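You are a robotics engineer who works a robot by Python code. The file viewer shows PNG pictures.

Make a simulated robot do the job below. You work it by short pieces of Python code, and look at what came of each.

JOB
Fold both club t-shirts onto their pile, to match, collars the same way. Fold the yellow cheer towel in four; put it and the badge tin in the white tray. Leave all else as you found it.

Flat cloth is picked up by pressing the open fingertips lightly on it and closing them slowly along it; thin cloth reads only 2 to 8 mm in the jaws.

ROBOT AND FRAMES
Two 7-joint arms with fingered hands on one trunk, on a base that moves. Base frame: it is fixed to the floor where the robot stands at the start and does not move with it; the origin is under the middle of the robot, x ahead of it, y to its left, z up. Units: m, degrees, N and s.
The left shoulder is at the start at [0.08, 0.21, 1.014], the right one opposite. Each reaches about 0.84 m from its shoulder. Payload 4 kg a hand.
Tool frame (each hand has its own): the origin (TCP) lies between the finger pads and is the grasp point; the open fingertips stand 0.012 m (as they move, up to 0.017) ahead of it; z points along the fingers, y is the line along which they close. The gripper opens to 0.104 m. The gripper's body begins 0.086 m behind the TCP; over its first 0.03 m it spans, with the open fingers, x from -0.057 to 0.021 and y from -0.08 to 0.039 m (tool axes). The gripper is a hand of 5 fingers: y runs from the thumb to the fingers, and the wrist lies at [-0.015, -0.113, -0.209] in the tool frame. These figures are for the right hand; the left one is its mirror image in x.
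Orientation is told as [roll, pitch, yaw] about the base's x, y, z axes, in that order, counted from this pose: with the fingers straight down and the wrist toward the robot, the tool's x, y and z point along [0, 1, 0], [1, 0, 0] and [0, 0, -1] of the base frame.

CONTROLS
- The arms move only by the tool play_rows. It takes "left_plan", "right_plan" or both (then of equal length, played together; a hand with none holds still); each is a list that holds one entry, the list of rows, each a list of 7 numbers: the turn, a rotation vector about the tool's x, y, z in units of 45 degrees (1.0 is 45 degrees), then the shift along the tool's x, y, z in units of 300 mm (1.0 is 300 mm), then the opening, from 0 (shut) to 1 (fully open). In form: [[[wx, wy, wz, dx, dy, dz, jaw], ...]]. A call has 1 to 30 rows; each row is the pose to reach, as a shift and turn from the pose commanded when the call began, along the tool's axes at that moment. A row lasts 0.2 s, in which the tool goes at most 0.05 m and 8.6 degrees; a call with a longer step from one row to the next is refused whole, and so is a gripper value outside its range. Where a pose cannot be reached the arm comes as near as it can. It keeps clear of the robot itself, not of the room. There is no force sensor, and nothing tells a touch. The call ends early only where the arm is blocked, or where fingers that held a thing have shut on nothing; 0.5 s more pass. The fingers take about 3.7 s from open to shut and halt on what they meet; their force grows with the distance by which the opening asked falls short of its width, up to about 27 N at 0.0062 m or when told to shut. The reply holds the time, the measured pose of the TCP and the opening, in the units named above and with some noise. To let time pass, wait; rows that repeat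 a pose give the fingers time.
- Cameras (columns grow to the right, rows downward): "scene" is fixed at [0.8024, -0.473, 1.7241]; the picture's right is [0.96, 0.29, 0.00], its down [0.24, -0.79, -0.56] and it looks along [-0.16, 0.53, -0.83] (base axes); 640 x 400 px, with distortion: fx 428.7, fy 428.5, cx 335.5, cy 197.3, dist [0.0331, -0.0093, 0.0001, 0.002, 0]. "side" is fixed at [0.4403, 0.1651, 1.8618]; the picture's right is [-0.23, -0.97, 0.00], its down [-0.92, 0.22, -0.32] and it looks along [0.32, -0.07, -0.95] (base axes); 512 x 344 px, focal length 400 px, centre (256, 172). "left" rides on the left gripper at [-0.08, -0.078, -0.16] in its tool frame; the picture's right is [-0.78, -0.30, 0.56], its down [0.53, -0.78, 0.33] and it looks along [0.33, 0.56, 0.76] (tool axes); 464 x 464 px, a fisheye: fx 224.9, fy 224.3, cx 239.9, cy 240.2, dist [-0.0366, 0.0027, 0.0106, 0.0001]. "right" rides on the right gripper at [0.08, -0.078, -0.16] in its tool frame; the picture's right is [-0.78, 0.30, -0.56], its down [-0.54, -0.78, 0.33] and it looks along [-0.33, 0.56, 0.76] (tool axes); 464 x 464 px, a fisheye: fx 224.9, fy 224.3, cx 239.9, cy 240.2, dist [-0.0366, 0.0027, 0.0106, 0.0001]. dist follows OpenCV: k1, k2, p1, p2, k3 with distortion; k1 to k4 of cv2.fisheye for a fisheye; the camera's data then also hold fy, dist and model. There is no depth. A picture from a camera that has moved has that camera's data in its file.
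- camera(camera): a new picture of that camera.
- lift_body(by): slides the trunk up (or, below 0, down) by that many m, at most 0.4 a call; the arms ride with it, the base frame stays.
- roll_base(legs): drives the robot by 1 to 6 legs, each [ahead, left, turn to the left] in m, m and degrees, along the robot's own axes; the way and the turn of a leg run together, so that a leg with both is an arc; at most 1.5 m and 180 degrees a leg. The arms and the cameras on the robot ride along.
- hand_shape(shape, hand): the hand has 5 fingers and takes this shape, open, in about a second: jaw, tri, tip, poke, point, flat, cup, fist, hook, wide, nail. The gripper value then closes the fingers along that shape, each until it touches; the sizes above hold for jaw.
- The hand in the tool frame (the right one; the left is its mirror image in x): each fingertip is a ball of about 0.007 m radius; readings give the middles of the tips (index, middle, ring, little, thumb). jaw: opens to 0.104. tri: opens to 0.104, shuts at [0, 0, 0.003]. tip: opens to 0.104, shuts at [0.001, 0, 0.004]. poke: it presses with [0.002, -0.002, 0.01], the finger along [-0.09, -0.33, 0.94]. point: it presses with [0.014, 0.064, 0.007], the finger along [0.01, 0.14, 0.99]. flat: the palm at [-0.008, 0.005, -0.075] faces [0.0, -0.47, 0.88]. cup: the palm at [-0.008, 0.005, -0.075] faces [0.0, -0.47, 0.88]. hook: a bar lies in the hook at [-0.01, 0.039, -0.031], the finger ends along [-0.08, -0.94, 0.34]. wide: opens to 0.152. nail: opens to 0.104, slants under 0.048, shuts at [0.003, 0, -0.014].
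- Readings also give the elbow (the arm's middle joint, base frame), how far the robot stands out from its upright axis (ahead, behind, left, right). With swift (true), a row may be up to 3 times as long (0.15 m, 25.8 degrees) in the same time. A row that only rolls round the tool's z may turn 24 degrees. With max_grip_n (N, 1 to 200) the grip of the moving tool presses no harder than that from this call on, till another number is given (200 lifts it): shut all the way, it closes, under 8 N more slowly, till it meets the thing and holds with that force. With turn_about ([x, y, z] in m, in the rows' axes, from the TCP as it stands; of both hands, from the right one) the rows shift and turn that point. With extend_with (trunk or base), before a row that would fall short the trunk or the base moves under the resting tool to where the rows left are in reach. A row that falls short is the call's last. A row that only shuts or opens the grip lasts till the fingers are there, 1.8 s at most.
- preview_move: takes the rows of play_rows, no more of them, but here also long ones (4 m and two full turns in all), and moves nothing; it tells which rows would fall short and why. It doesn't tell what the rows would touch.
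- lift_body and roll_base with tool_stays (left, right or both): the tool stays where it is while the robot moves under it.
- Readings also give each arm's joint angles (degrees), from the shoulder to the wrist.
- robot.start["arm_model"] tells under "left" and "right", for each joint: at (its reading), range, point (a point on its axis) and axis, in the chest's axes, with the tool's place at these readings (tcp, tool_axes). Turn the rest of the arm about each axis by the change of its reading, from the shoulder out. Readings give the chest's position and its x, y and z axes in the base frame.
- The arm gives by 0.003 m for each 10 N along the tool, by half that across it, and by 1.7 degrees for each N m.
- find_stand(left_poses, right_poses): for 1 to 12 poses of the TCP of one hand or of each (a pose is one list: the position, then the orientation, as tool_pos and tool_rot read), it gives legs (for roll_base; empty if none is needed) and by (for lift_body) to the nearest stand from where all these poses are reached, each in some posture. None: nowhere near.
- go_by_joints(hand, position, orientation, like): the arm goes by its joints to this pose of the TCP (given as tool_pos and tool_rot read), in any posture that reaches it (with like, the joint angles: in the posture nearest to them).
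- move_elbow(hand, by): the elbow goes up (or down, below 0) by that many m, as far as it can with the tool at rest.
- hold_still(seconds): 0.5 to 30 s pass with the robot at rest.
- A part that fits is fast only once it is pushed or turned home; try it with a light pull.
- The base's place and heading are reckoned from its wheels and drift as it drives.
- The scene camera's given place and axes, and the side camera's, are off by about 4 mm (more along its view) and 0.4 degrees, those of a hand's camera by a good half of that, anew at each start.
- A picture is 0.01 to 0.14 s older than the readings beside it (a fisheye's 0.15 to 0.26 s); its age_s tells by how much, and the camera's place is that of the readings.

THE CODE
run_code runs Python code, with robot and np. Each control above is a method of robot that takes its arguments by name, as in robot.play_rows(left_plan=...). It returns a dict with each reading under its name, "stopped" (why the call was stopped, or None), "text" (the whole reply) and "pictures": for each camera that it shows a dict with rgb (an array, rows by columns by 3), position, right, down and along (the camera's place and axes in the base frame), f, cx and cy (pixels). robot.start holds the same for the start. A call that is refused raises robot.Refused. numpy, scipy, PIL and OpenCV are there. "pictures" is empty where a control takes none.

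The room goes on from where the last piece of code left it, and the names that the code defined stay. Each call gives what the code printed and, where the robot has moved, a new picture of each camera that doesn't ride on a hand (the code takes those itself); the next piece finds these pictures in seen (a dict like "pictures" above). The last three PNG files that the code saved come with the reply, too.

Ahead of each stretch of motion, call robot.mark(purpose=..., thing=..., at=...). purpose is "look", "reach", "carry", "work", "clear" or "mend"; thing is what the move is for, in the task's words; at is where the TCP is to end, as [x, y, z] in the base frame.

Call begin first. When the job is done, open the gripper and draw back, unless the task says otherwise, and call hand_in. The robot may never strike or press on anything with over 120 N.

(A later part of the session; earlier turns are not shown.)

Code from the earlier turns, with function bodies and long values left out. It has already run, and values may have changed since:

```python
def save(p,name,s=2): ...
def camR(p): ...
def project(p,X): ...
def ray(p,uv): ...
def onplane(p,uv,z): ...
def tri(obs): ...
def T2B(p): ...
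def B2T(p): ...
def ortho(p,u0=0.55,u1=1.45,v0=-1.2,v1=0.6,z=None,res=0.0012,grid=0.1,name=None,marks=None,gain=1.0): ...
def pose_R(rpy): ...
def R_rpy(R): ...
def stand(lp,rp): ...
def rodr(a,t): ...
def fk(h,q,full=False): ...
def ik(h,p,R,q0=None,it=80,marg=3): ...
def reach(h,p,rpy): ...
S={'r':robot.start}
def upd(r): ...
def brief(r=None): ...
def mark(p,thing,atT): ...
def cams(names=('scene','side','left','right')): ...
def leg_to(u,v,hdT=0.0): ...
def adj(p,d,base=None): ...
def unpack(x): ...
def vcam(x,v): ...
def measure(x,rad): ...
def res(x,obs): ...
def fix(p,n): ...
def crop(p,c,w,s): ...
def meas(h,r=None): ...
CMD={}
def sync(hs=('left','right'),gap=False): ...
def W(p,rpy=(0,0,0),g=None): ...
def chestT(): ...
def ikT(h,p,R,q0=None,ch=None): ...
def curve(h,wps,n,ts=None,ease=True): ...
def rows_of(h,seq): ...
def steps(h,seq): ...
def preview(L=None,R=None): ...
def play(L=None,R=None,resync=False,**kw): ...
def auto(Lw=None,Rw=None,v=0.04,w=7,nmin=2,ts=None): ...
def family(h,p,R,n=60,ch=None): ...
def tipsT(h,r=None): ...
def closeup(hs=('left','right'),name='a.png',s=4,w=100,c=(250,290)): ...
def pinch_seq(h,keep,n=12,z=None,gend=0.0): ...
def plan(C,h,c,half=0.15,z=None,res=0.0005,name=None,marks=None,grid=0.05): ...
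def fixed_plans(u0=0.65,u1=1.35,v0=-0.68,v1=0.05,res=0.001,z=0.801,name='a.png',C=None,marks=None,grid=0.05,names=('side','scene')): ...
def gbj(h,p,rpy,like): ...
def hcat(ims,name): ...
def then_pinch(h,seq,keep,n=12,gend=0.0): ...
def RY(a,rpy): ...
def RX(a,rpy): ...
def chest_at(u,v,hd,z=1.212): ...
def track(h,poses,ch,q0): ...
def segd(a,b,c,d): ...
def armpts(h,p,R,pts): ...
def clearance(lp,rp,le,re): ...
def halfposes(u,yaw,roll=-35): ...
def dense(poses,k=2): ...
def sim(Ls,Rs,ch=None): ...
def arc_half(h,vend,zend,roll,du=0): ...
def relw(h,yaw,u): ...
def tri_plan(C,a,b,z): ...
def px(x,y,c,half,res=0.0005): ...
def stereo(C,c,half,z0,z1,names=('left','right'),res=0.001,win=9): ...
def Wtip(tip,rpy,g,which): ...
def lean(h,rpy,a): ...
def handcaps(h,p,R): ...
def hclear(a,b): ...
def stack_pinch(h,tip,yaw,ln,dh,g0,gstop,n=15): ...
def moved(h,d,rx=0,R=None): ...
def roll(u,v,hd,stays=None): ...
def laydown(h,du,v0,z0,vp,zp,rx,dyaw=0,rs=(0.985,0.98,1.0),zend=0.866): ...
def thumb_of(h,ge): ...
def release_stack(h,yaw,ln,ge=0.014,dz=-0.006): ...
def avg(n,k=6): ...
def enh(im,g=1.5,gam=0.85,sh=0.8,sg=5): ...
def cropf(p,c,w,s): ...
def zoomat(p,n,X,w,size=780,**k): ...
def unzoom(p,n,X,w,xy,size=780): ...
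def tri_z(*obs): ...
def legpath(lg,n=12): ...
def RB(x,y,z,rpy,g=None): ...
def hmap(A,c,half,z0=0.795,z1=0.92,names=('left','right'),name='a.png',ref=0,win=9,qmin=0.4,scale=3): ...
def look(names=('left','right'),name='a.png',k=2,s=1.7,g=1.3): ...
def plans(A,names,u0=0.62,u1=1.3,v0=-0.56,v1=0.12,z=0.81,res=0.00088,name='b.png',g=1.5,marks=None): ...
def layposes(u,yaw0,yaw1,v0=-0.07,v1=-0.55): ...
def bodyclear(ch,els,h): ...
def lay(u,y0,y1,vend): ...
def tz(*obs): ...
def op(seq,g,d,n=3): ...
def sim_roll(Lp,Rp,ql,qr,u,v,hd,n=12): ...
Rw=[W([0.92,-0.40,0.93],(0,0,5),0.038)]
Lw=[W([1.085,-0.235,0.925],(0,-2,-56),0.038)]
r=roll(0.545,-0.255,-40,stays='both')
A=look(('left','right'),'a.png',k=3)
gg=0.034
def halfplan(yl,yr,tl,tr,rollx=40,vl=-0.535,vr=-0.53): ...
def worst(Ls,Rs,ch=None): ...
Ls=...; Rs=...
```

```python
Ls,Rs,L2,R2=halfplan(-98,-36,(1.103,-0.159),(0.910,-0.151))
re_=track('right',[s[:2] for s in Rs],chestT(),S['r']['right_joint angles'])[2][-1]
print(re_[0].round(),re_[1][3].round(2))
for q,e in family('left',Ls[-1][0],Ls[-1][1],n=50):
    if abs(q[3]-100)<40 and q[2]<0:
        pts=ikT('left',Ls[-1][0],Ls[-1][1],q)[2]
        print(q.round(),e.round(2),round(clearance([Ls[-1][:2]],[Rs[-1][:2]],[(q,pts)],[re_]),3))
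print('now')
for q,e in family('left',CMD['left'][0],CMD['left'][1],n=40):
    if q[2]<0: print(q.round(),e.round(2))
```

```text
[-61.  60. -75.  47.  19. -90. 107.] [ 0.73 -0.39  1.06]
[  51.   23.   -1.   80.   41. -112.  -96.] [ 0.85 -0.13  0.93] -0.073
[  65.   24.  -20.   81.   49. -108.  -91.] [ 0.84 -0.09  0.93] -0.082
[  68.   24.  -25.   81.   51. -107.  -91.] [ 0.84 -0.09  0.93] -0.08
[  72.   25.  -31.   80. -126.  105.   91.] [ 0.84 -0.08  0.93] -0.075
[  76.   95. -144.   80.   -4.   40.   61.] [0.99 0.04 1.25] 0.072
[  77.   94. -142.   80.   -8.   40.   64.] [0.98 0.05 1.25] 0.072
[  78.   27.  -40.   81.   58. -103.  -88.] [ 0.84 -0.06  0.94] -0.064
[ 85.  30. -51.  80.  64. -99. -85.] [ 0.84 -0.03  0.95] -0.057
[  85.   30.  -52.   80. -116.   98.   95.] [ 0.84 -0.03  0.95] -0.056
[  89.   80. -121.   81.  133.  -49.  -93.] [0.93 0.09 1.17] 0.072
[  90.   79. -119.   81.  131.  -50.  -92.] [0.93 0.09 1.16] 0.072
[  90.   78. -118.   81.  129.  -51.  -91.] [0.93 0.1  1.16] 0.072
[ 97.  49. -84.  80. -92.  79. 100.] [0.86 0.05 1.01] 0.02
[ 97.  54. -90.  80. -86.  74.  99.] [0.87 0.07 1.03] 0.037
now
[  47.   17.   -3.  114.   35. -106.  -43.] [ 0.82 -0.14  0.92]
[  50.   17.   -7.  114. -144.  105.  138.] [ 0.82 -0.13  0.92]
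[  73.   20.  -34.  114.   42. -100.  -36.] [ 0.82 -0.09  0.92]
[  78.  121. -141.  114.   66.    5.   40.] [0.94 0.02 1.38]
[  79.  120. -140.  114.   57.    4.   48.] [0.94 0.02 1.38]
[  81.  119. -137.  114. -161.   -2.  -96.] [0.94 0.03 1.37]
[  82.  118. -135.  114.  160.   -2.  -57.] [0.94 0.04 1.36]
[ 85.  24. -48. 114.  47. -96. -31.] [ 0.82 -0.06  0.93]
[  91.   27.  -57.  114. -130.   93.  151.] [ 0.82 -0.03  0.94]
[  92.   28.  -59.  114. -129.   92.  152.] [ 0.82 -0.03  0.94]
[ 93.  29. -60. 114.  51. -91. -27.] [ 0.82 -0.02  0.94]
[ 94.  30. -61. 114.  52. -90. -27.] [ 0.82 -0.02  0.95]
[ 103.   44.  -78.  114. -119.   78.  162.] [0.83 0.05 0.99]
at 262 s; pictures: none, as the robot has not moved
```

```python
yl,yr=-98,-38
wl=Wtip([1.103,-0.159,0.8068],(0,-3.3,yl),gg,'thumb'); wr=Wtip([0.910,-0.151,0.8062],(0,-3.3,yr),gg,'thumb')
Ls,Rs=auto([W(wl[0]+[0,0,0.05],wl[1],gg)],[W([0.93,-0.26,0.895],(0,-2,-20),gg)],v=0.04,w=8)
print(worst(Ls,Rs)[-3:])
r=play(Ls,Rs,resync=True)
r=upd(robot.move_elbow(hand='left',by=0.11));sync();brief()
Lw=[W(wl[0]+[0,0,0.025],wl[1],gg),wl]; Rw=[W(wr[0]+[0,-0.005,0.035],wr[1],gg),wr]
Ls,Rs=auto(Lw,Rw,v=0.03,w=6,ts=[0.7,1])
Ls=Ls+then_pinch('left',Ls,0.75); Rs=Rs+then_pinch('right',Rs,0.75)
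print(worst(Ls,Rs)[::3]);print(preview(Ls,Rs)[:100])
A=look(('left','right'),'a.png',k=2)
hcat([enh(plan(A,h,(1.015,-0.20),half=0.12,z=0.804,res=0.0003,grid=0.02),g=1.5) for h in ('left','right')],'b.png')
```

```text
[(4, 0.083, 0, 1), (5, 0.066, 0, 1), (6, 0.054, 0, 1)]
left T [ 1.0982 -0.1845  0.8612] rpyT [ -0.1  -3.3 -97.9] gap 0.0343 q [98.3, 67.2, -96.5, 85.4, 107.2, -70.0, -78.2] elb [0.88 0.1  1.1 ]
right T [ 0.9295 -0.2597  0.8953] rpyT [  0.1  -2.  -20. ] gap 0.0348 q [-32.1, 60.7, -80.6, 84.4, 20.4, -95.9, 89.0] elb [ 0.74 -0.52  1.06]
base T [ 0.553 -0.256] -39.8 chest z 1.2125 clock 265.6 stopped None
[(0, 0.051, 0, 1), (3, 0.033, 0, 2), (6, 0.057, 0, 2), (9, 0.057, 0, 1), (12, 0.058, 0, 1), (15, 0.059, 0, 1), (18, 0.059, 0, 1)]
every row is in reach
left fingertips at the last pose, as now bent (base frame): [[1.089, 0.216, 0.
at 266 s; pictures: scene, side, a.png, b.png
```

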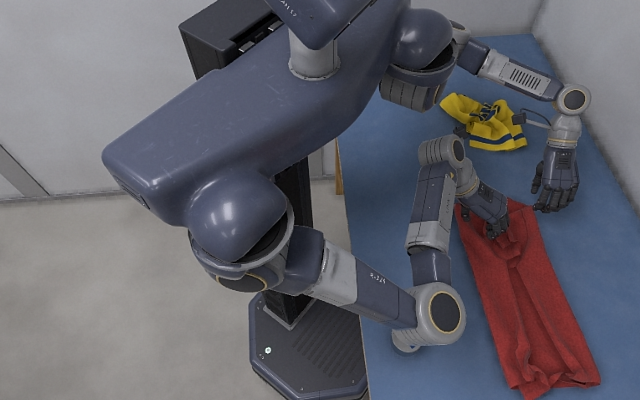

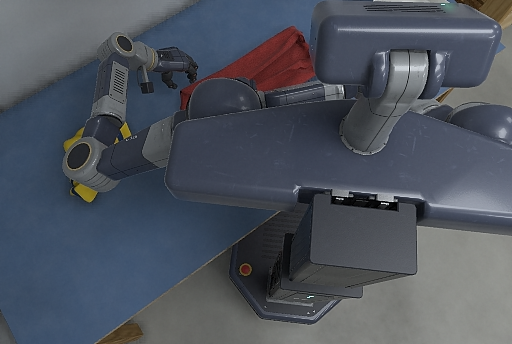

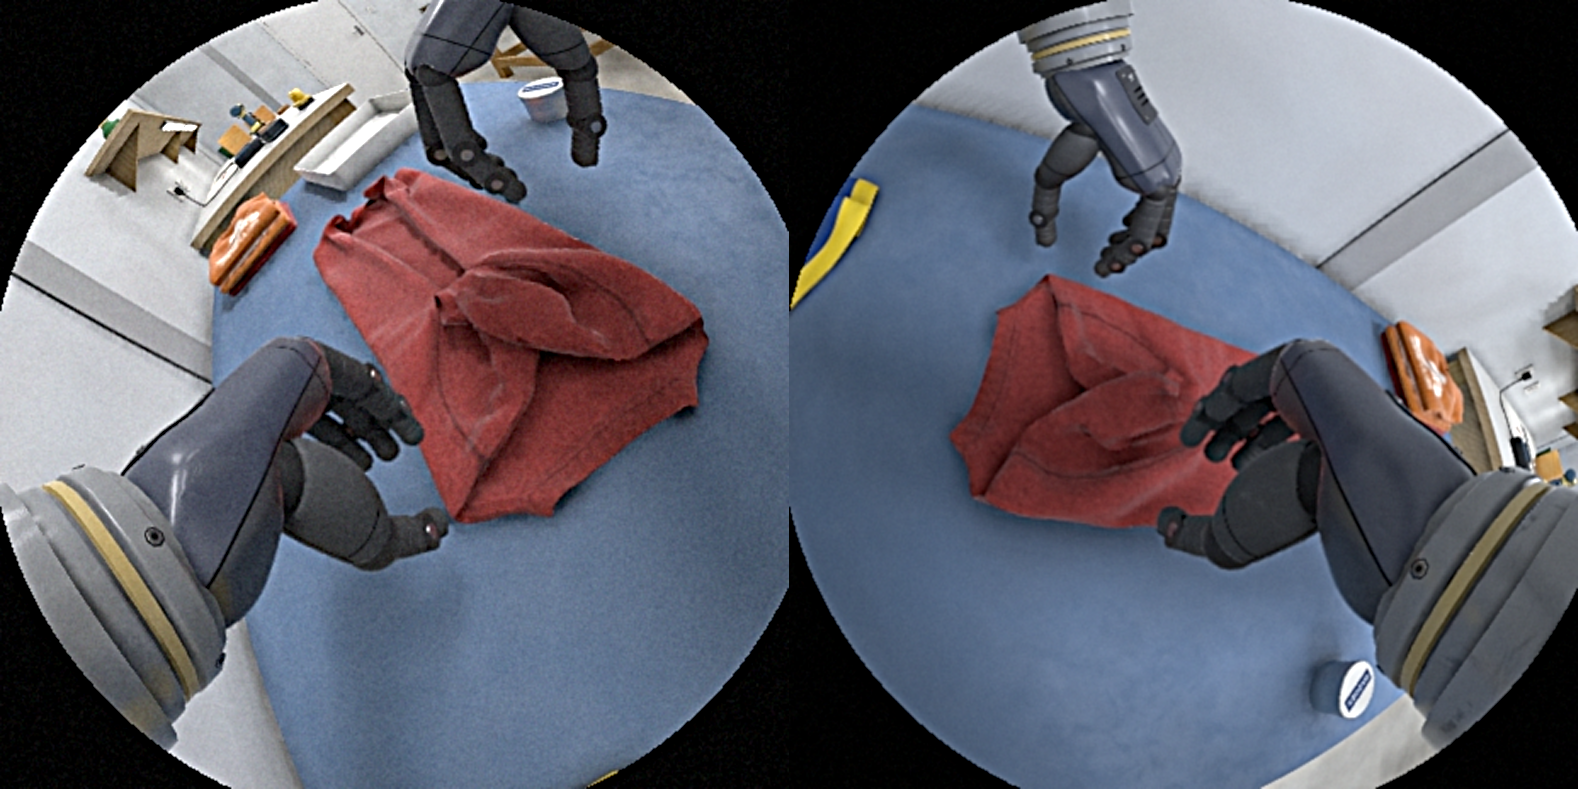

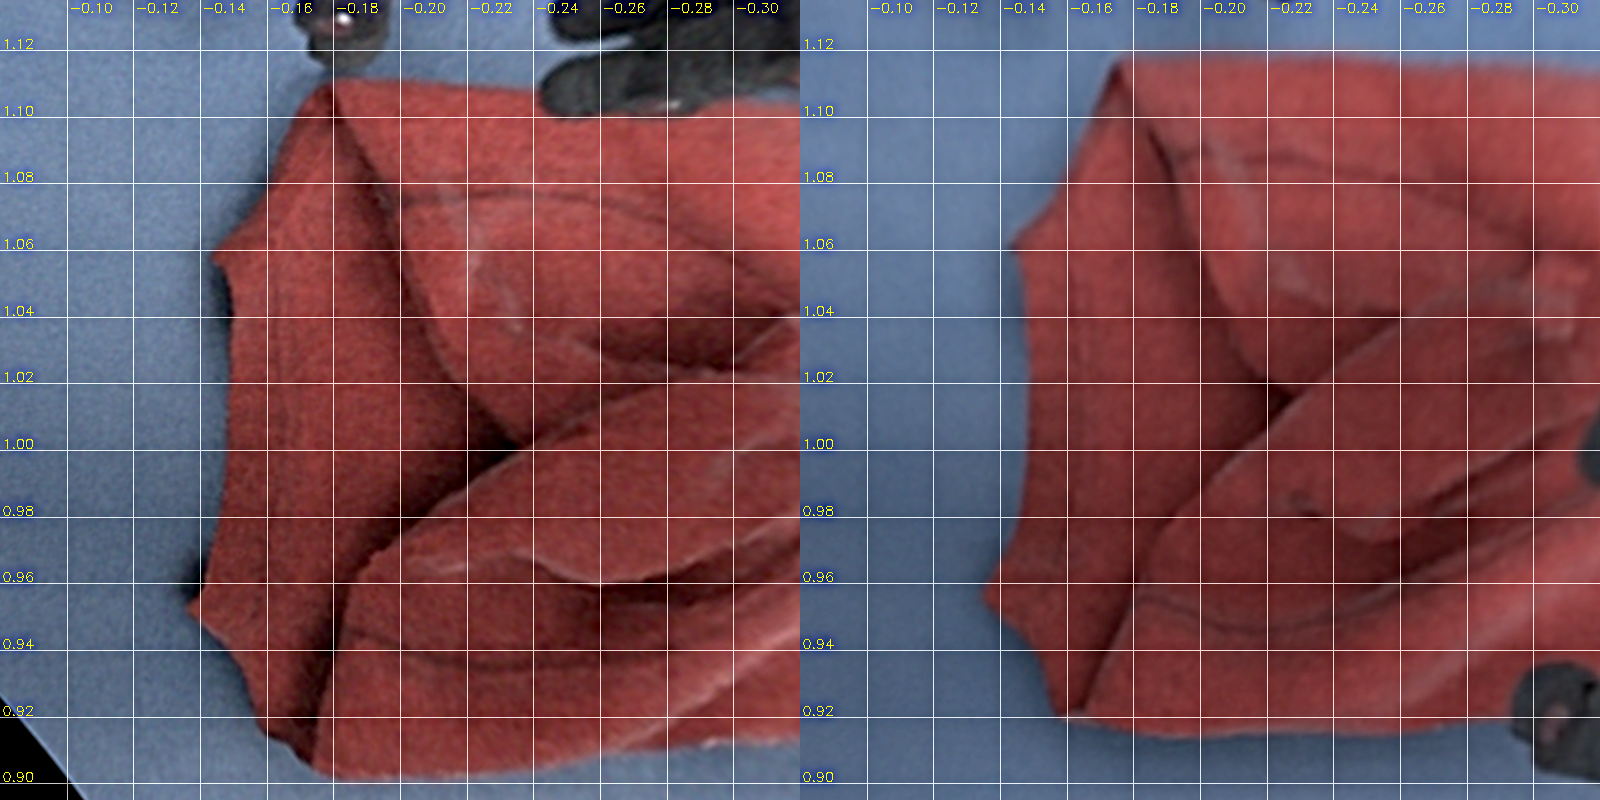

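```python
yl,yr=-98,-46
wl=Wtip([1.101,-0.160,0.8066],(0,-3.3,yl),gg,'thumb'); wr=Wtip([0.912,-0.150,0.8060],(0,-3.3,yr),gg,'thumb')
Lw=[W(wl[0]+[0,0,0.025],wl[1],gg),wl]; Rw=[W(wr[0]+[0,-0.005,0.035],wr[1],gg),wr]
Ls,Rs=auto(Lw,Rw,v=0.03,w=6,ts=[0.7,1])
Ls=Ls+then_pinch('left',Ls,0.75); Rs=Rs+then_pinch('right',Rs,0.75)
print(min(w[1] for w in worst(Ls,Rs)));t=preview(Ls,Rs);print(t[:30])
if t.startswith('every'):
    mark('reach','red club t-shirt',Ls[-1][0])
    r=play(Ls,Rs);brief();C=closeup();print(CMD['left'][0],CMD['right'][0])
```

```text
0.028
every row is in reach
left fin
left T [ 1.0953 -0.1958  0.814 ] rpyT [ -0.1  -3.5 -98.1] gap 0.0038 q [96.4, 61.8, -99.8, 80.8, 104.2, -66.2, -81.8] elb [0.88 0.09 1.08]
right T [ 0.937  -0.1753  0.8123] rpyT [ -0.1  -3.4 -45.8] gap 0.0038 q [-66.1, 61.2, -71.5, 39.3, 20.2, -93.7, 112.4] elb [ 0.72 -0.37  1.06]
base T [ 0.553 -0.256] -39.8 chest z 1.2136 clock 270.5 stopped None
[ 1.09598737 -0.19566668  0.81103413] [ 0.93701965 -0.1759086   0.81043413]
at 270 s; pictures: scene, side, a.png
```

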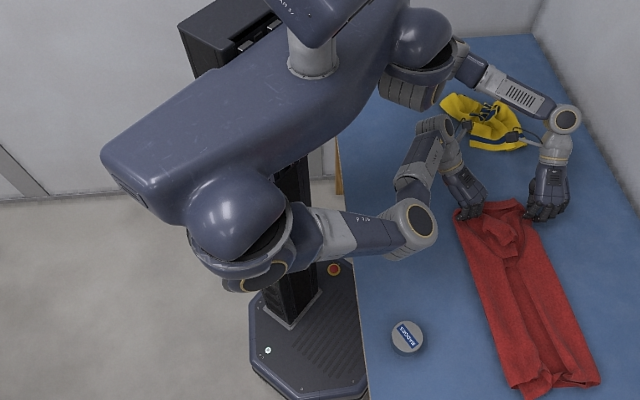

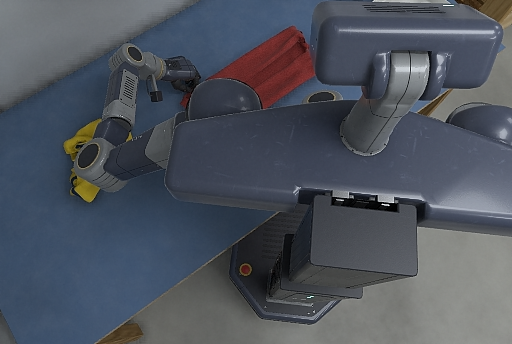

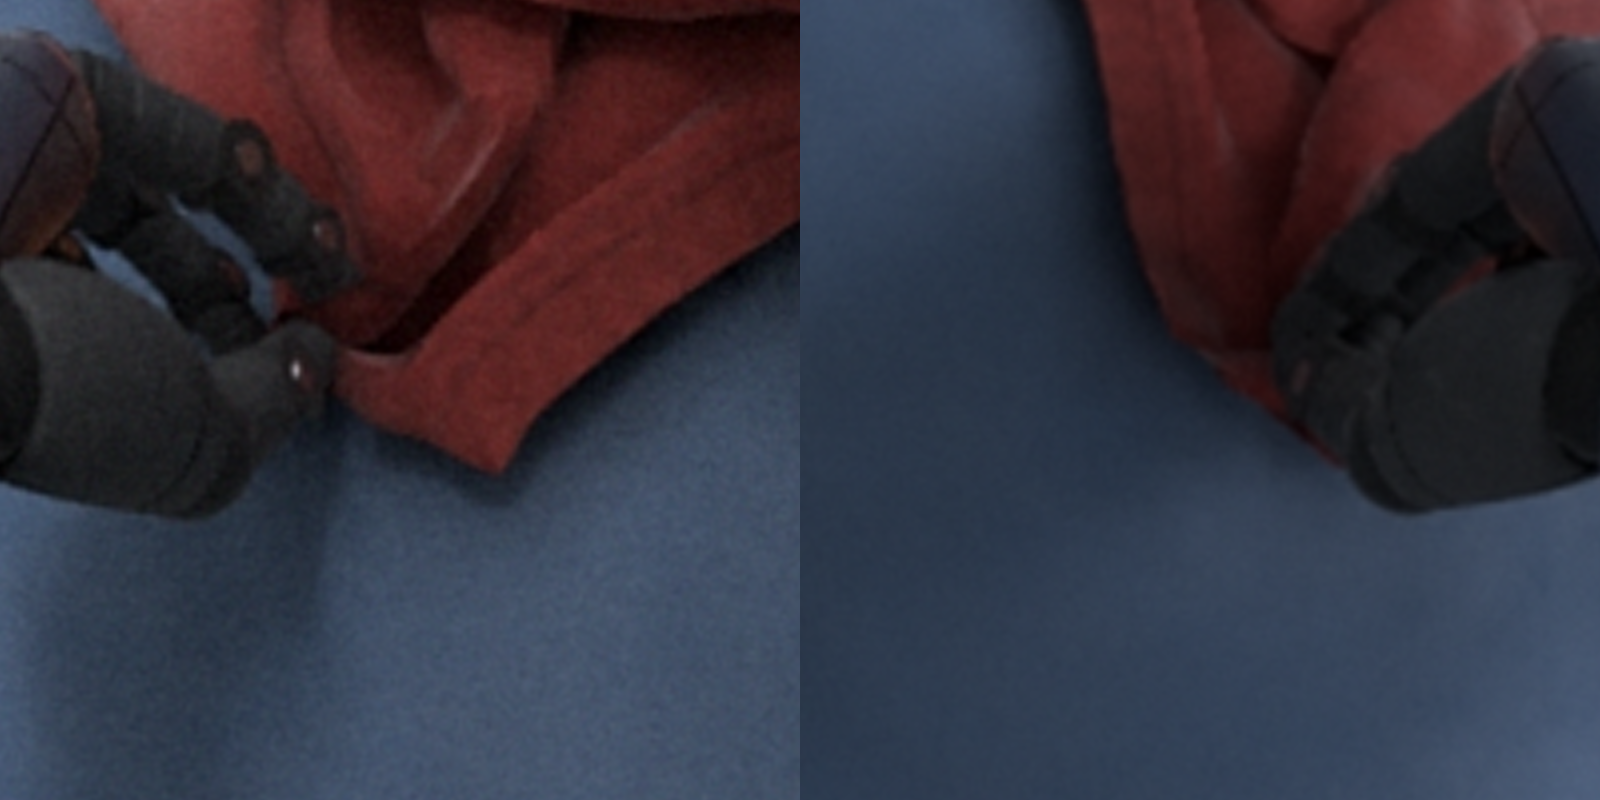

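```python
A={n:avg(n,8) for n in ('left','right','scene')}
pl_=CMD['left'][0];pr_=CMD['right'][0]
hcat([zoomat(A['left'],'left',pl_,40,size=700,g=2.2),zoomat(A['right'],'right',pl_,30,size=700,g=2.2)],'a.png')
hcat([zoomat(A['right'],'right',pr_,40,size=700,g=2.2),zoomat(A['left'],'left',pr_,35,size=700,g=2.2)],'b.png')
hcat([zoomat(A['scene'],'scene',[1.01,-0.2,0.81],60,size=900,g=1.8)],'c.png')
print(tipsT('left'),tipsT('right'))
```

```text
[[ 1.08295655 -0.20269215  0.81043404]
 [ 1.10470041 -0.20534187  0.81077072]
 [ 1.12162379 -0.20355905  0.81449642]
 [ 1.13761038 -0.20705891  0.82556349]
 [ 1.09394685 -0.19430499  0.81412305]] [[ 0.94463445 -0.18045852  0.80922493]
 [ 0.93390267 -0.1896484   0.80929594]
 [ 0.91967534 -0.19782231  0.81208706]
 [ 0.90934189 -0.2101147   0.82403056]
 [ 0.93709626 -0.17528817  0.81340382]]
at 270 s; pictures: a.png, b.png, c.png
```

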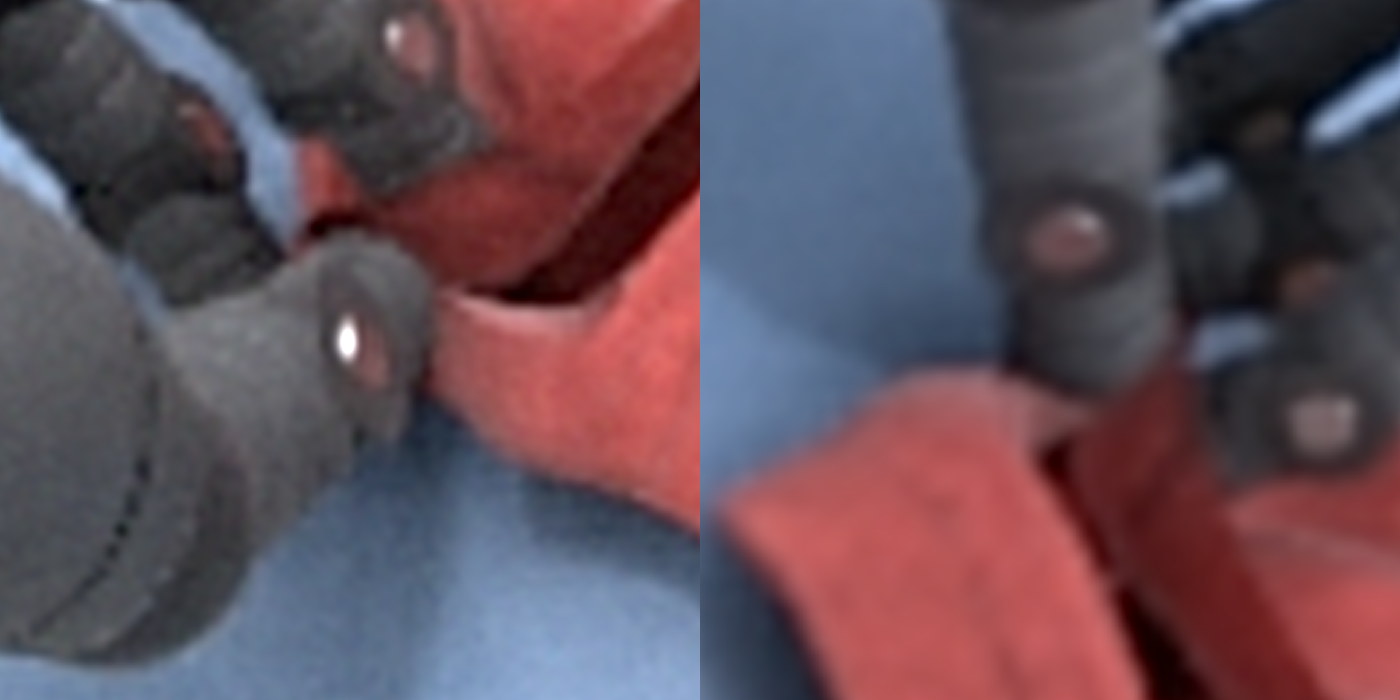

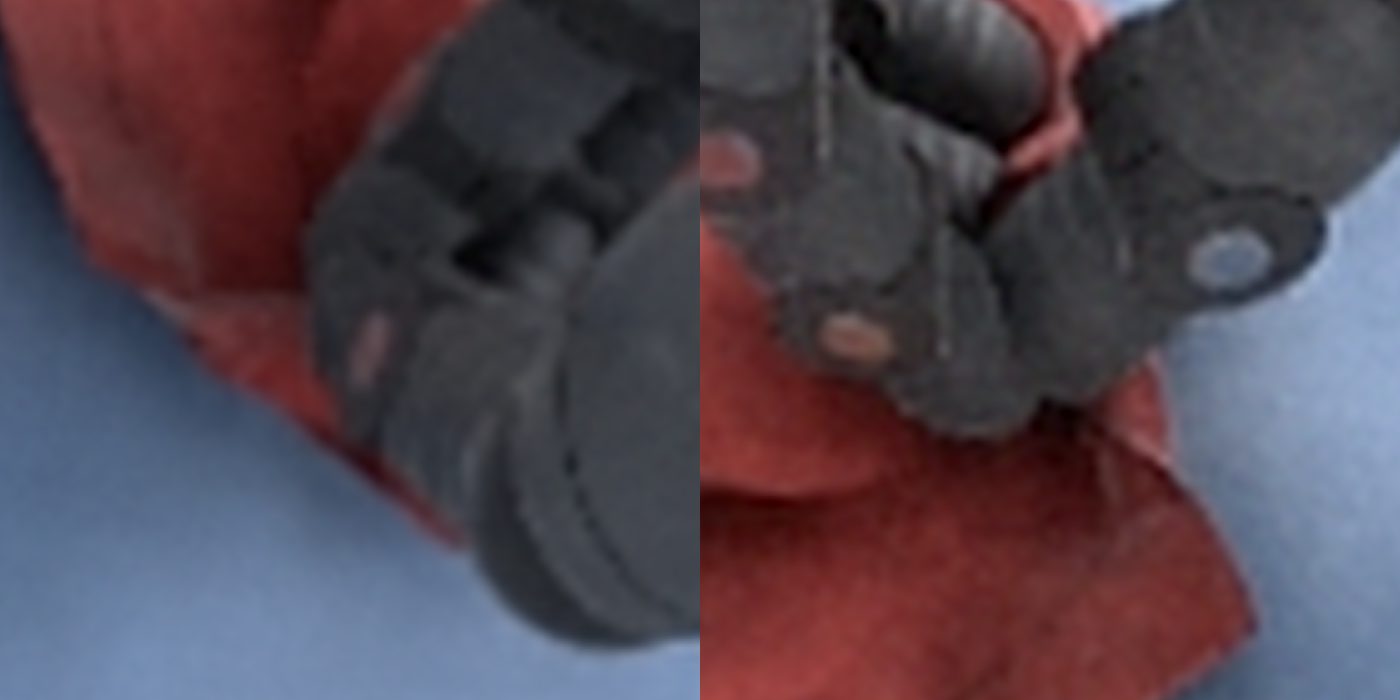

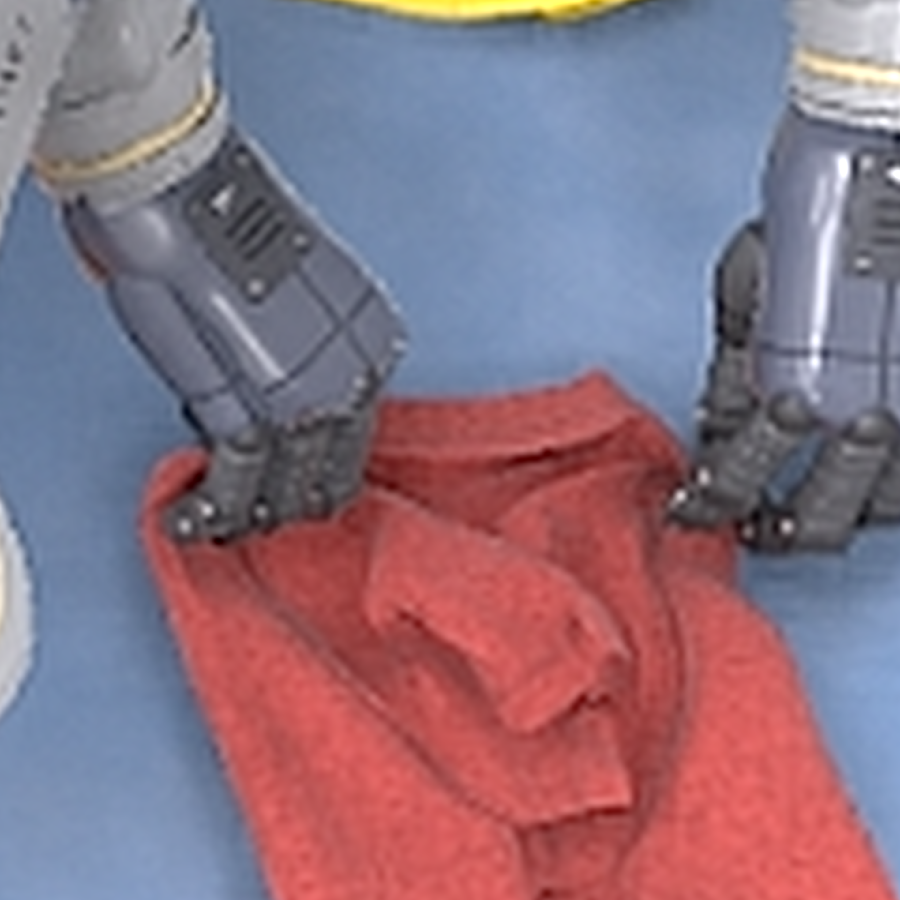

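```python
mark('mend','red club t-shirt',[0.93,-0.175,0.84])
p,R,_=CMD['right']
Rs=[(p+[0,0,0.006],R,0.004),(p+[-0.002,0.002,0.015],R,0.014),(p+[-0.005,0.004,0.024],R,0.026),(p+[-0.006,0.005,0.03],R,0.038)]
r=play(None,Rs);brief()
A={n:avg(n,5) for n in ('left','right')}
hcat([enh(plan(A,h,(0.99,-0.19),half=0.11,z=0.805,res=0.0003,grid=0.02),g=1.8) for h in ('left','right')],'b.png')
hcat([zoomat(A['right'],'right',[0.93,-0.17,0.805],70,size=700,g=2.0),zoomat(A['left'],'left',[0.93,-0.17,0.805],50,size=700,g=2.0)],'a.png')
```

```text
left T [ 1.0962 -0.1963  0.8144] rpyT [  0.   -3.5 -98. ] gap 0.0 q [96.4, 61.8, -99.7, 80.8, 104.2, -66.2, -81.8] elb [0.88 0.09 1.08]
right T [ 0.9316 -0.1722  0.8397] rpyT [ -0.2  -3.3 -45.8] gap 0.0356 q [-64.8, 62.6, -70.6, 44.1, 20.3, -98.5, 111.7] elb [ 0.73 -0.37  1.07]
base T [ 0.553 -0.256] -39.8 chest z 1.2136 clock 272.5 stopped None
at 273 s; pictures: scene, side, b.png, a.png
```

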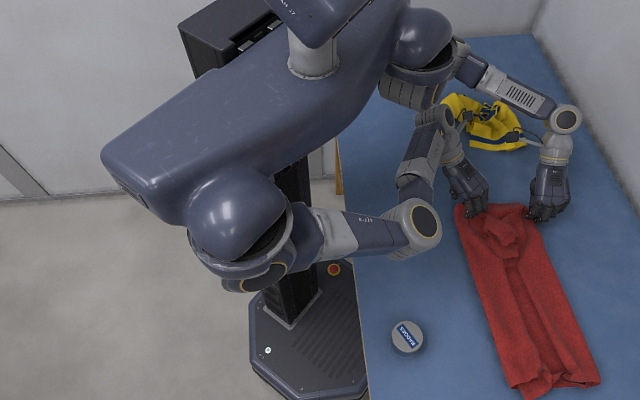

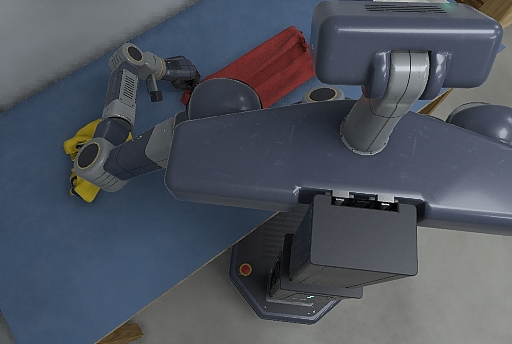

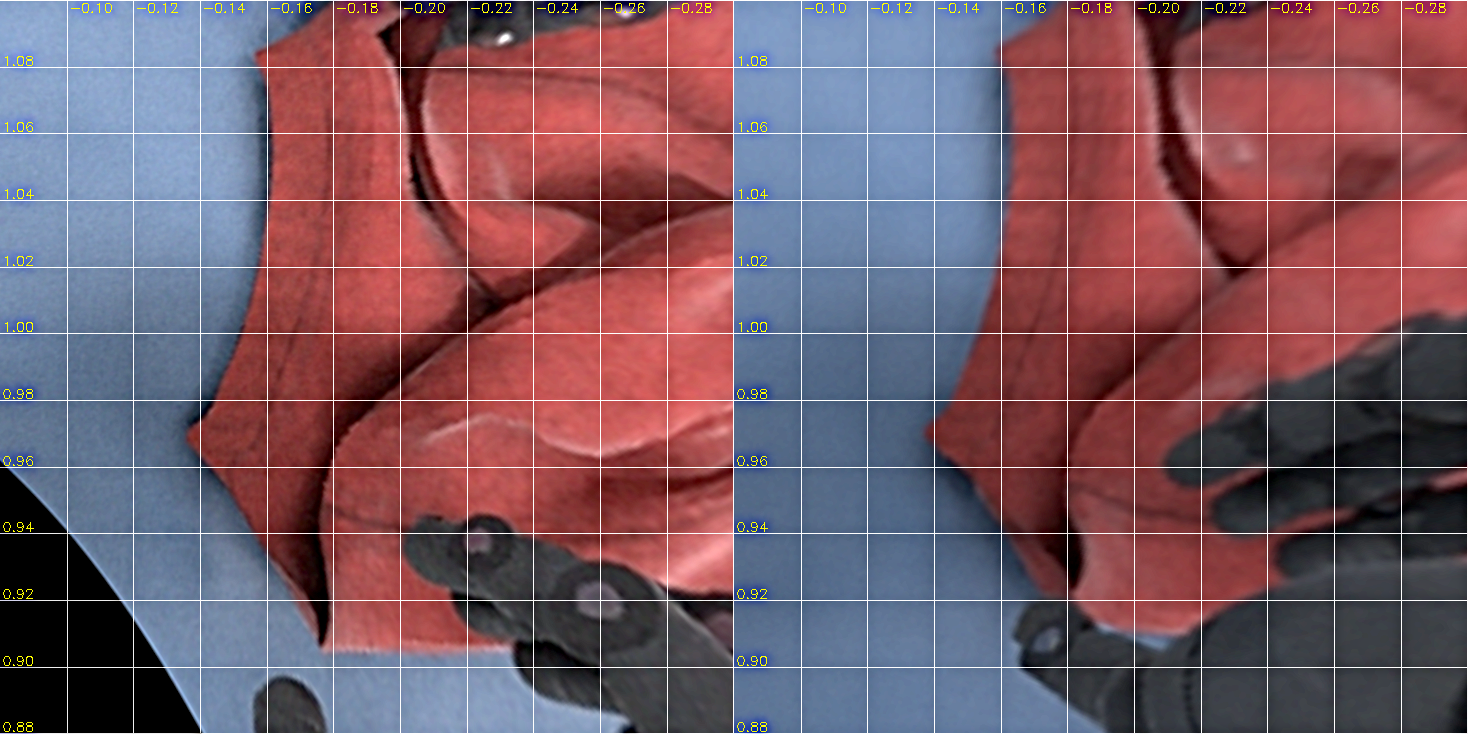

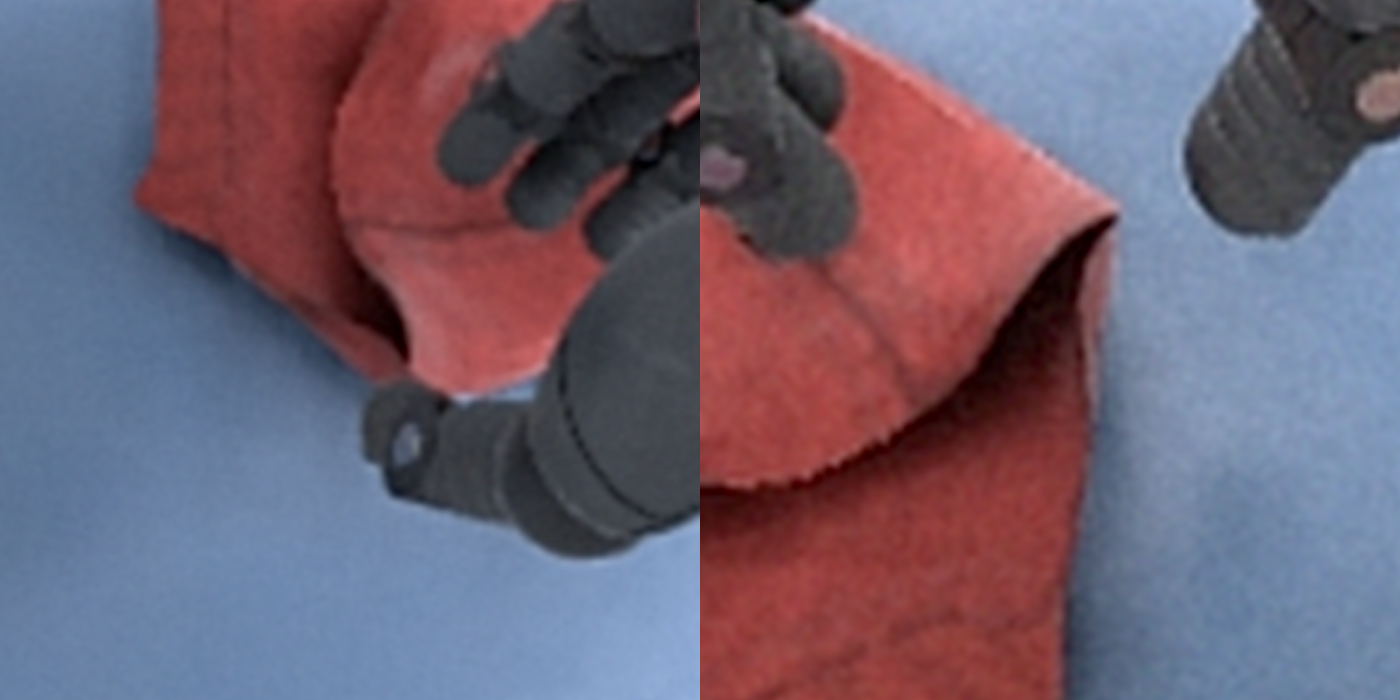

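```python
hcat([zoomat(A['left'],'left',pl_,55,size=700,g=2.2),zoomat(A['right'],'right',pl_,35,size=700,g=2.2)],'a.png')
print(tipsT('left').round(4))
X=[0.93,-0.17,0.805]
print(tz((A['left'],'left',X,50,700,(417,213)),(A['right'],'right',X,70,700,(418,388))))
print(tz((A['left'],'left',X,50,700,(215,412)),(A['right'],'right',X,70,700,(342,225))))
```

```text
[[ 1.0895 -0.2044  0.8108]
 [ 1.1076 -0.2085  0.8098]
 [ 1.1224 -0.2017  0.8145]
 [ 1.1374 -0.2047  0.8267]
 [ 1.0989 -0.1978  0.8157]]
(array([ 0.919, -0.169,  0.823]), array([1.1, 0.9]))
(array([ 0.953, -0.173,  0.814]), array([0.4, 0.3]))
at 273 s; pictures: a.png
```

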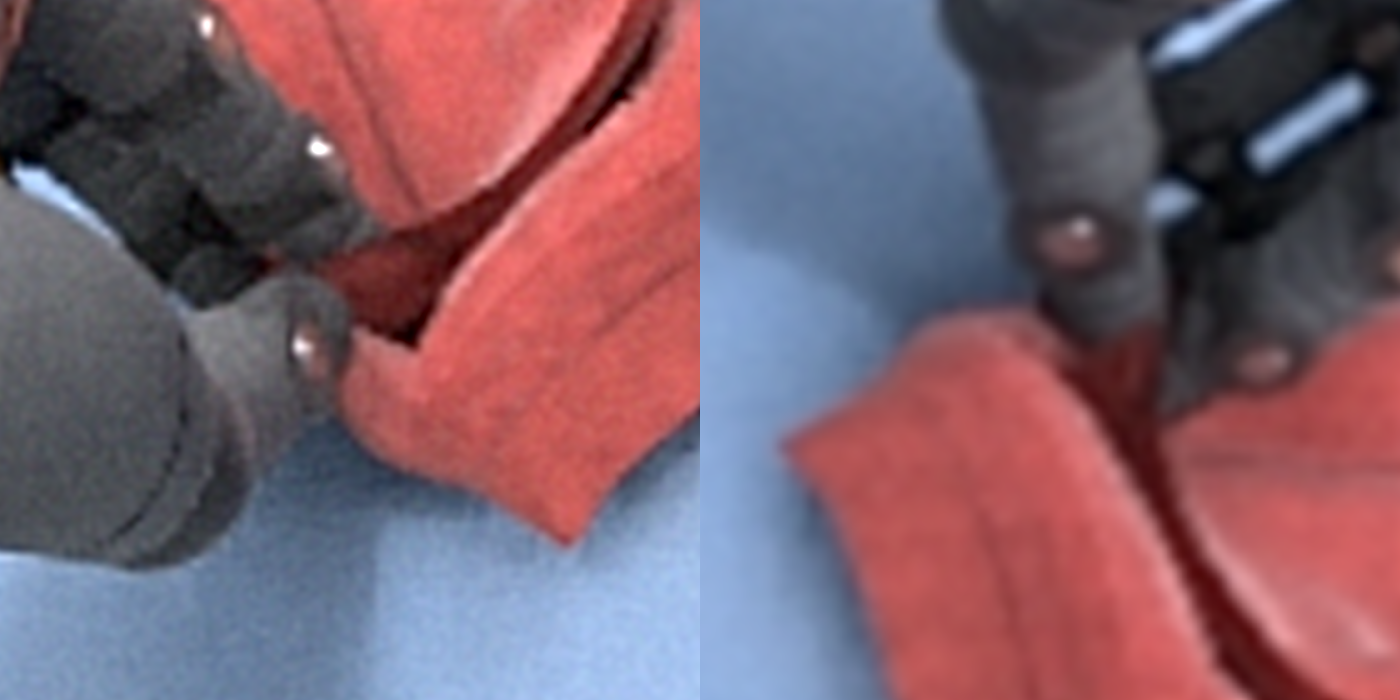

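```python
def pinch2(h,ftip,zf,zt,yaw,g0,gstop=0.008,fm=0.004,n=13,ln=0):
    """fingers pin at ftip (u,v) and height zf, the thumb sweeps at height zt; first entry is the open pose"""
    out=[];y=pose_R((0,0,yaw))[:,1]
    for i in range(0,n+1):
        gi=g0*(1-i/n);ge=max(gi,gstop);pt=-np.degrees(np.arcsin((zf-zt+0.001)/(ge+0.016)))
        tip=np.array([ftip[0],ftip[1],zf])-y*fm*i/n
        w=Wtip(tip,lean(h,(0,pt,yaw),ln),ge,'fingers');out.append((w[0],w[1],gi))
    return out+[out[-1]]
yr=-44;g0=0.040
y=pose_R((0,0,yr))[:,1];th=np.array([0.908,-0.160]);ft=th+y[:2]*(g0+0.016);print(ft)
sq=pinch2('right',ft,0.8098,0.8058,yr,g0)
_,Rs=auto(None,[W(sq[0][0]+[0,0,0.018],sq[0][1],g0),sq[0]],v=0.014,w=5)
Rs=Rs+sq[1:]
print(len(Rs),preview(None,Rs)[:30],min(w[1] for w in worst([CMD['left']]*len(Rs),Rs)))
mark('mend','red club t-shirt',Rs[-1][0])
r=play(None,Rs);brief()
A={n:avg(n,4) for n in ('left','right')};pr_=CMD['right'][0];print(pr_,tipsT('right').round(4))
hcat([zoomat(A['right'],'right',pr_,55,size=700,g=2.0),zoomat(A['left'],'left',pr_,40,size=700,g=2.0)],'a.png')
```

```text
[ 0.94828303 -0.19890087]
18 every row is in reach
right fi 0.031
left T [ 1.0961 -0.1963  0.8145] rpyT [  0.   -3.5 -98. ] gap 0.0 q [96.4, 61.8, -99.7, 80.8, 104.2, -66.2, -81.8] elb [0.88 0.09 1.08]
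right T [ 0.9364 -0.1893  0.8116] rpyT [  0.1 -11.9 -43.8] gap 0.0059 q [-66.2, 59.0, -75.1, 41.7, 13.6, -96.5, 114.8] elb [ 0.72 -0.37  1.06]
base T [ 0.553 -0.256] -39.8 chest z 1.2137 clock 276.8 stopped None
[ 0.93636355 -0.18739036  0.81121223] [[ 0.9468 -0.1938  0.8097]
 [ 0.9355 -0.2031  0.8109]
 [ 0.9214 -0.2141  0.8117]
 [ 0.9098 -0.2229  0.8257]
 [ 0.9349 -0.1878  0.8105]]
at 277 s; pictures: scene, side, a.png
```

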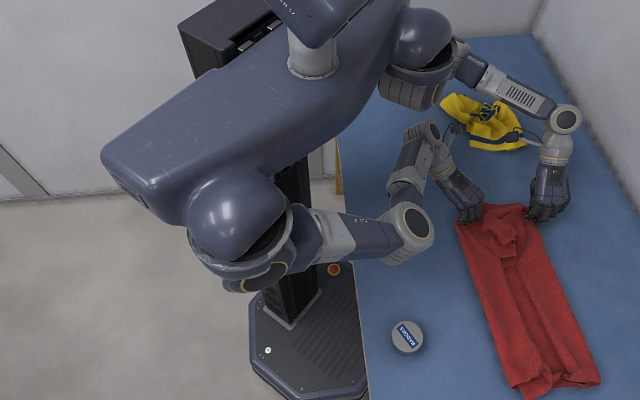

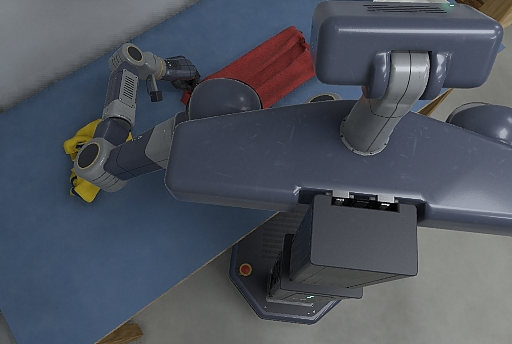

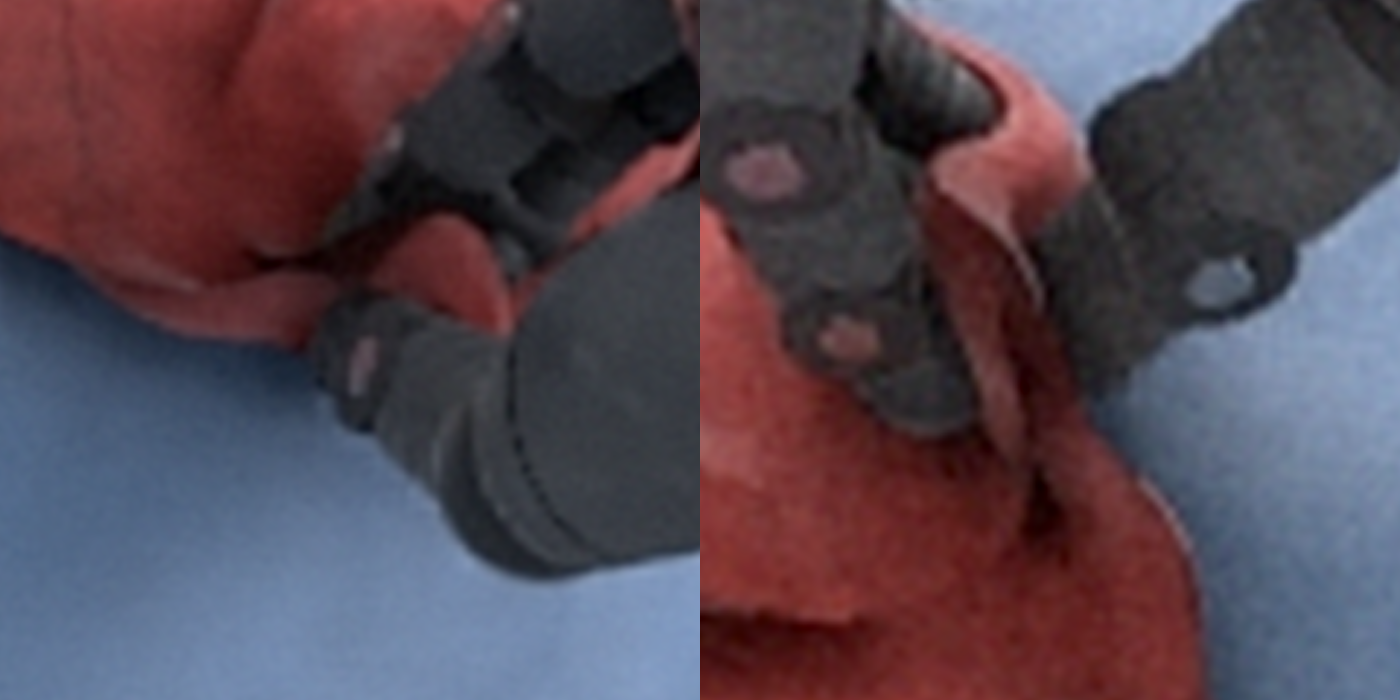

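```python
mark('work','red club t-shirt',[1.096,-0.535,0.848])
Ls,Rs=auto([moved('left',[0,-0.02,0.04])],[W(CMD['right'][0]+[0,-0.02,0.04],(0,-6,-44))],v=0.02)
r=play(Ls,Rs);brief()
A={n:avg(n,4) for n in ('left','right')};pl_=CMD['left'][0]
hcat([zoomat(A['left'],'left',pl_,70,size=700,g=2.0),zoomat(A['right'],'right',pl_,50,size=700,g=2.0)],'a.png')
```

```text
left T [ 1.0955 -0.2153  0.8511] rpyT [ -0.1  -3.2 -98. ] gap 0.0 q [94.8, 65.8, -97.9, 86.4, 105.0, -66.2, -74.5] elb [0.89 0.09 1.09]
right T [ 0.9366 -0.2087  0.8508] rpyT [  0.   -6.3 -43.8] gap 0.0046 q [-56.2, 61.0, -74.9, 55.5, 17.7, -101.8, 110.7] elb [ 0.74 -0.41  1.06]
base T [ 0.553 -0.256] -39.8 chest z 1.2127 clock 278.7 stopped None
at 279 s; pictures: scene, side, a.png
```

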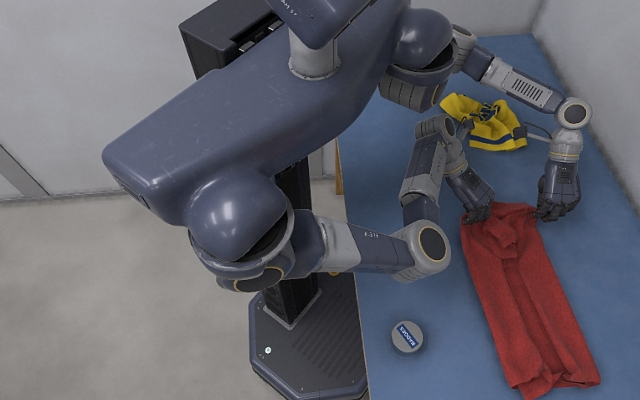

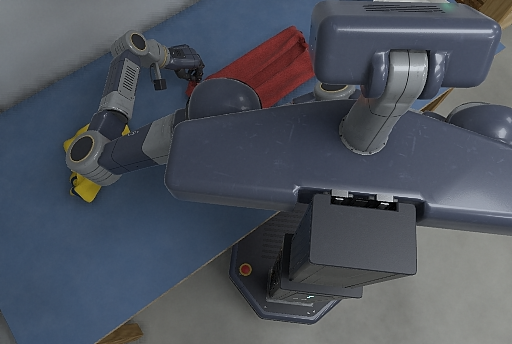

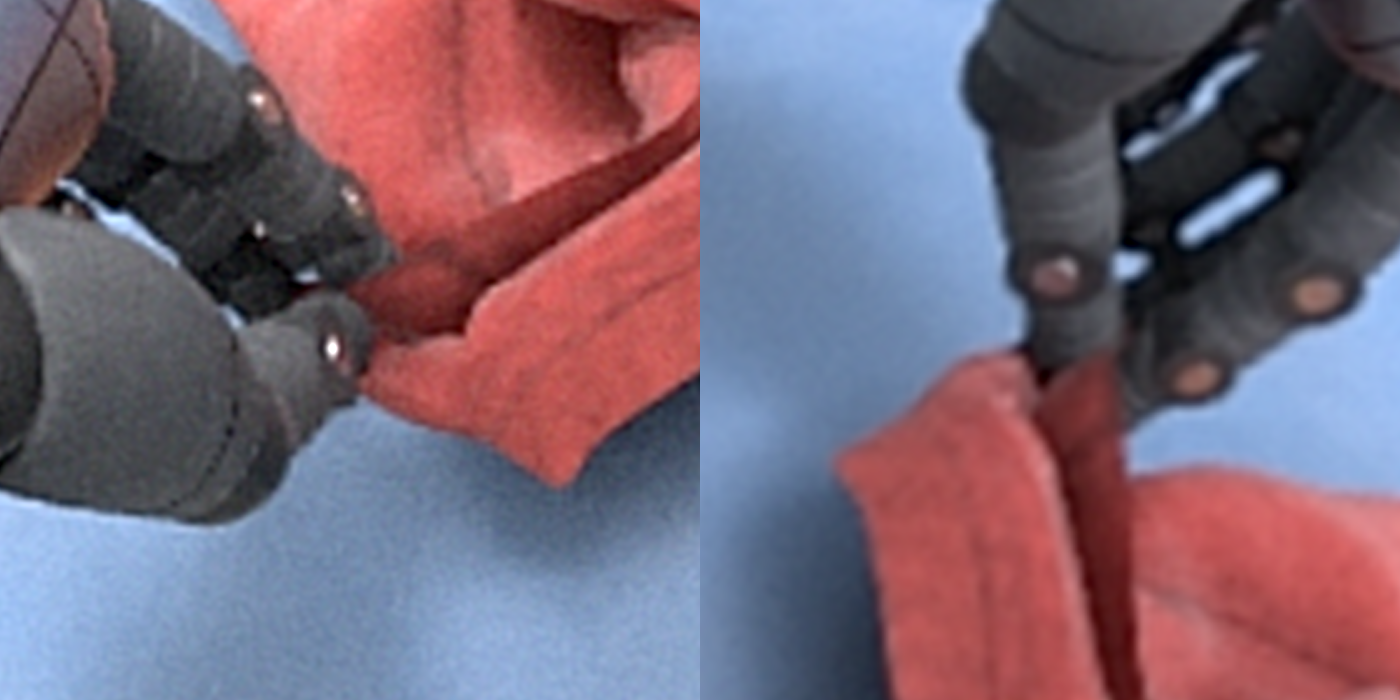

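```python
Lw=[W([1.098,-0.265,0.905],RX(3,(0,-3,-96))),W([1.101,-0.37,0.962],RX(14,(0,-3,-92))),W([1.105,-0.468,0.918],RX(28,(0,-3,-88))),W([1.108,-0.525,0.868],RX(36,(0,-3,-86)))]
Rw=[W([0.938,-0.260,0.905],RX(3,(0,-4,-44))),W([0.940,-0.366,0.962],RX(14,(0,-3,-44))),W([0.943,-0.465,0.918],RX(28,(0,-3,-44))),W([0.945,-0.523,0.868],RX(36,(0,-3,-44)))]
Ls,Rs=auto(Lw,Rw,v=0.032,w=6)
print(len(Ls),min(w[1] for w in worst(Ls,Rs)),min(hclear(a,b) for a,b in zip(Ls,Rs)));sim(Ls,Rs);t=preview(Ls,Rs);print(t[:30])
if t.startswith('every'):
    r=play(Ls,Rs);brief()
    A=look(('left','right'),'a.png',k=2)
    plans(A,('left','right'),0.85,1.17,-0.70,-0.25,z=0.812,res=0.0006,name='b.png')
```

```text
16 0.039 0.03950214020520991
left err 0.0001 margin 14 lowest elbow [0.9  0.09 1.1 ] end q [  12.   82. -102.   40.   93.  -72.  -18.] elb [ 1.02 -0.26  1.18]
right err 0.0000 margin 6 lowest elbow [ 0.57 -0.64  0.99] end q [ 20.  42. -66.  88.  40. -76.  63.] elb [ 0.57 -0.64  0.99]
clear 0.039
every row is in reach
left fin
left T [ 1.1072 -0.5258  0.8676] rpyT [  2.9  32.8 -85.4] gap 0.0 q [13.3, 82.1, -100.5, 42.3, 91.3, -72.2, -17.5] elb [ 1.03 -0.26  1.18]
right T [ 0.945  -0.5245  0.8681] rpyT [ 26.8  21.3 -39.6] gap 0.0046 q [19.9, 42.4, -65.8, 88.7, 39.1, -76.9, 63.9] elb [ 0.57 -0.65  0.99]
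base T [ 0.553 -0.256] -39.8 chest z 1.2129 clock 286.9 stopped None
at 287 s; pictures: scene, side, a.png, b.png
```

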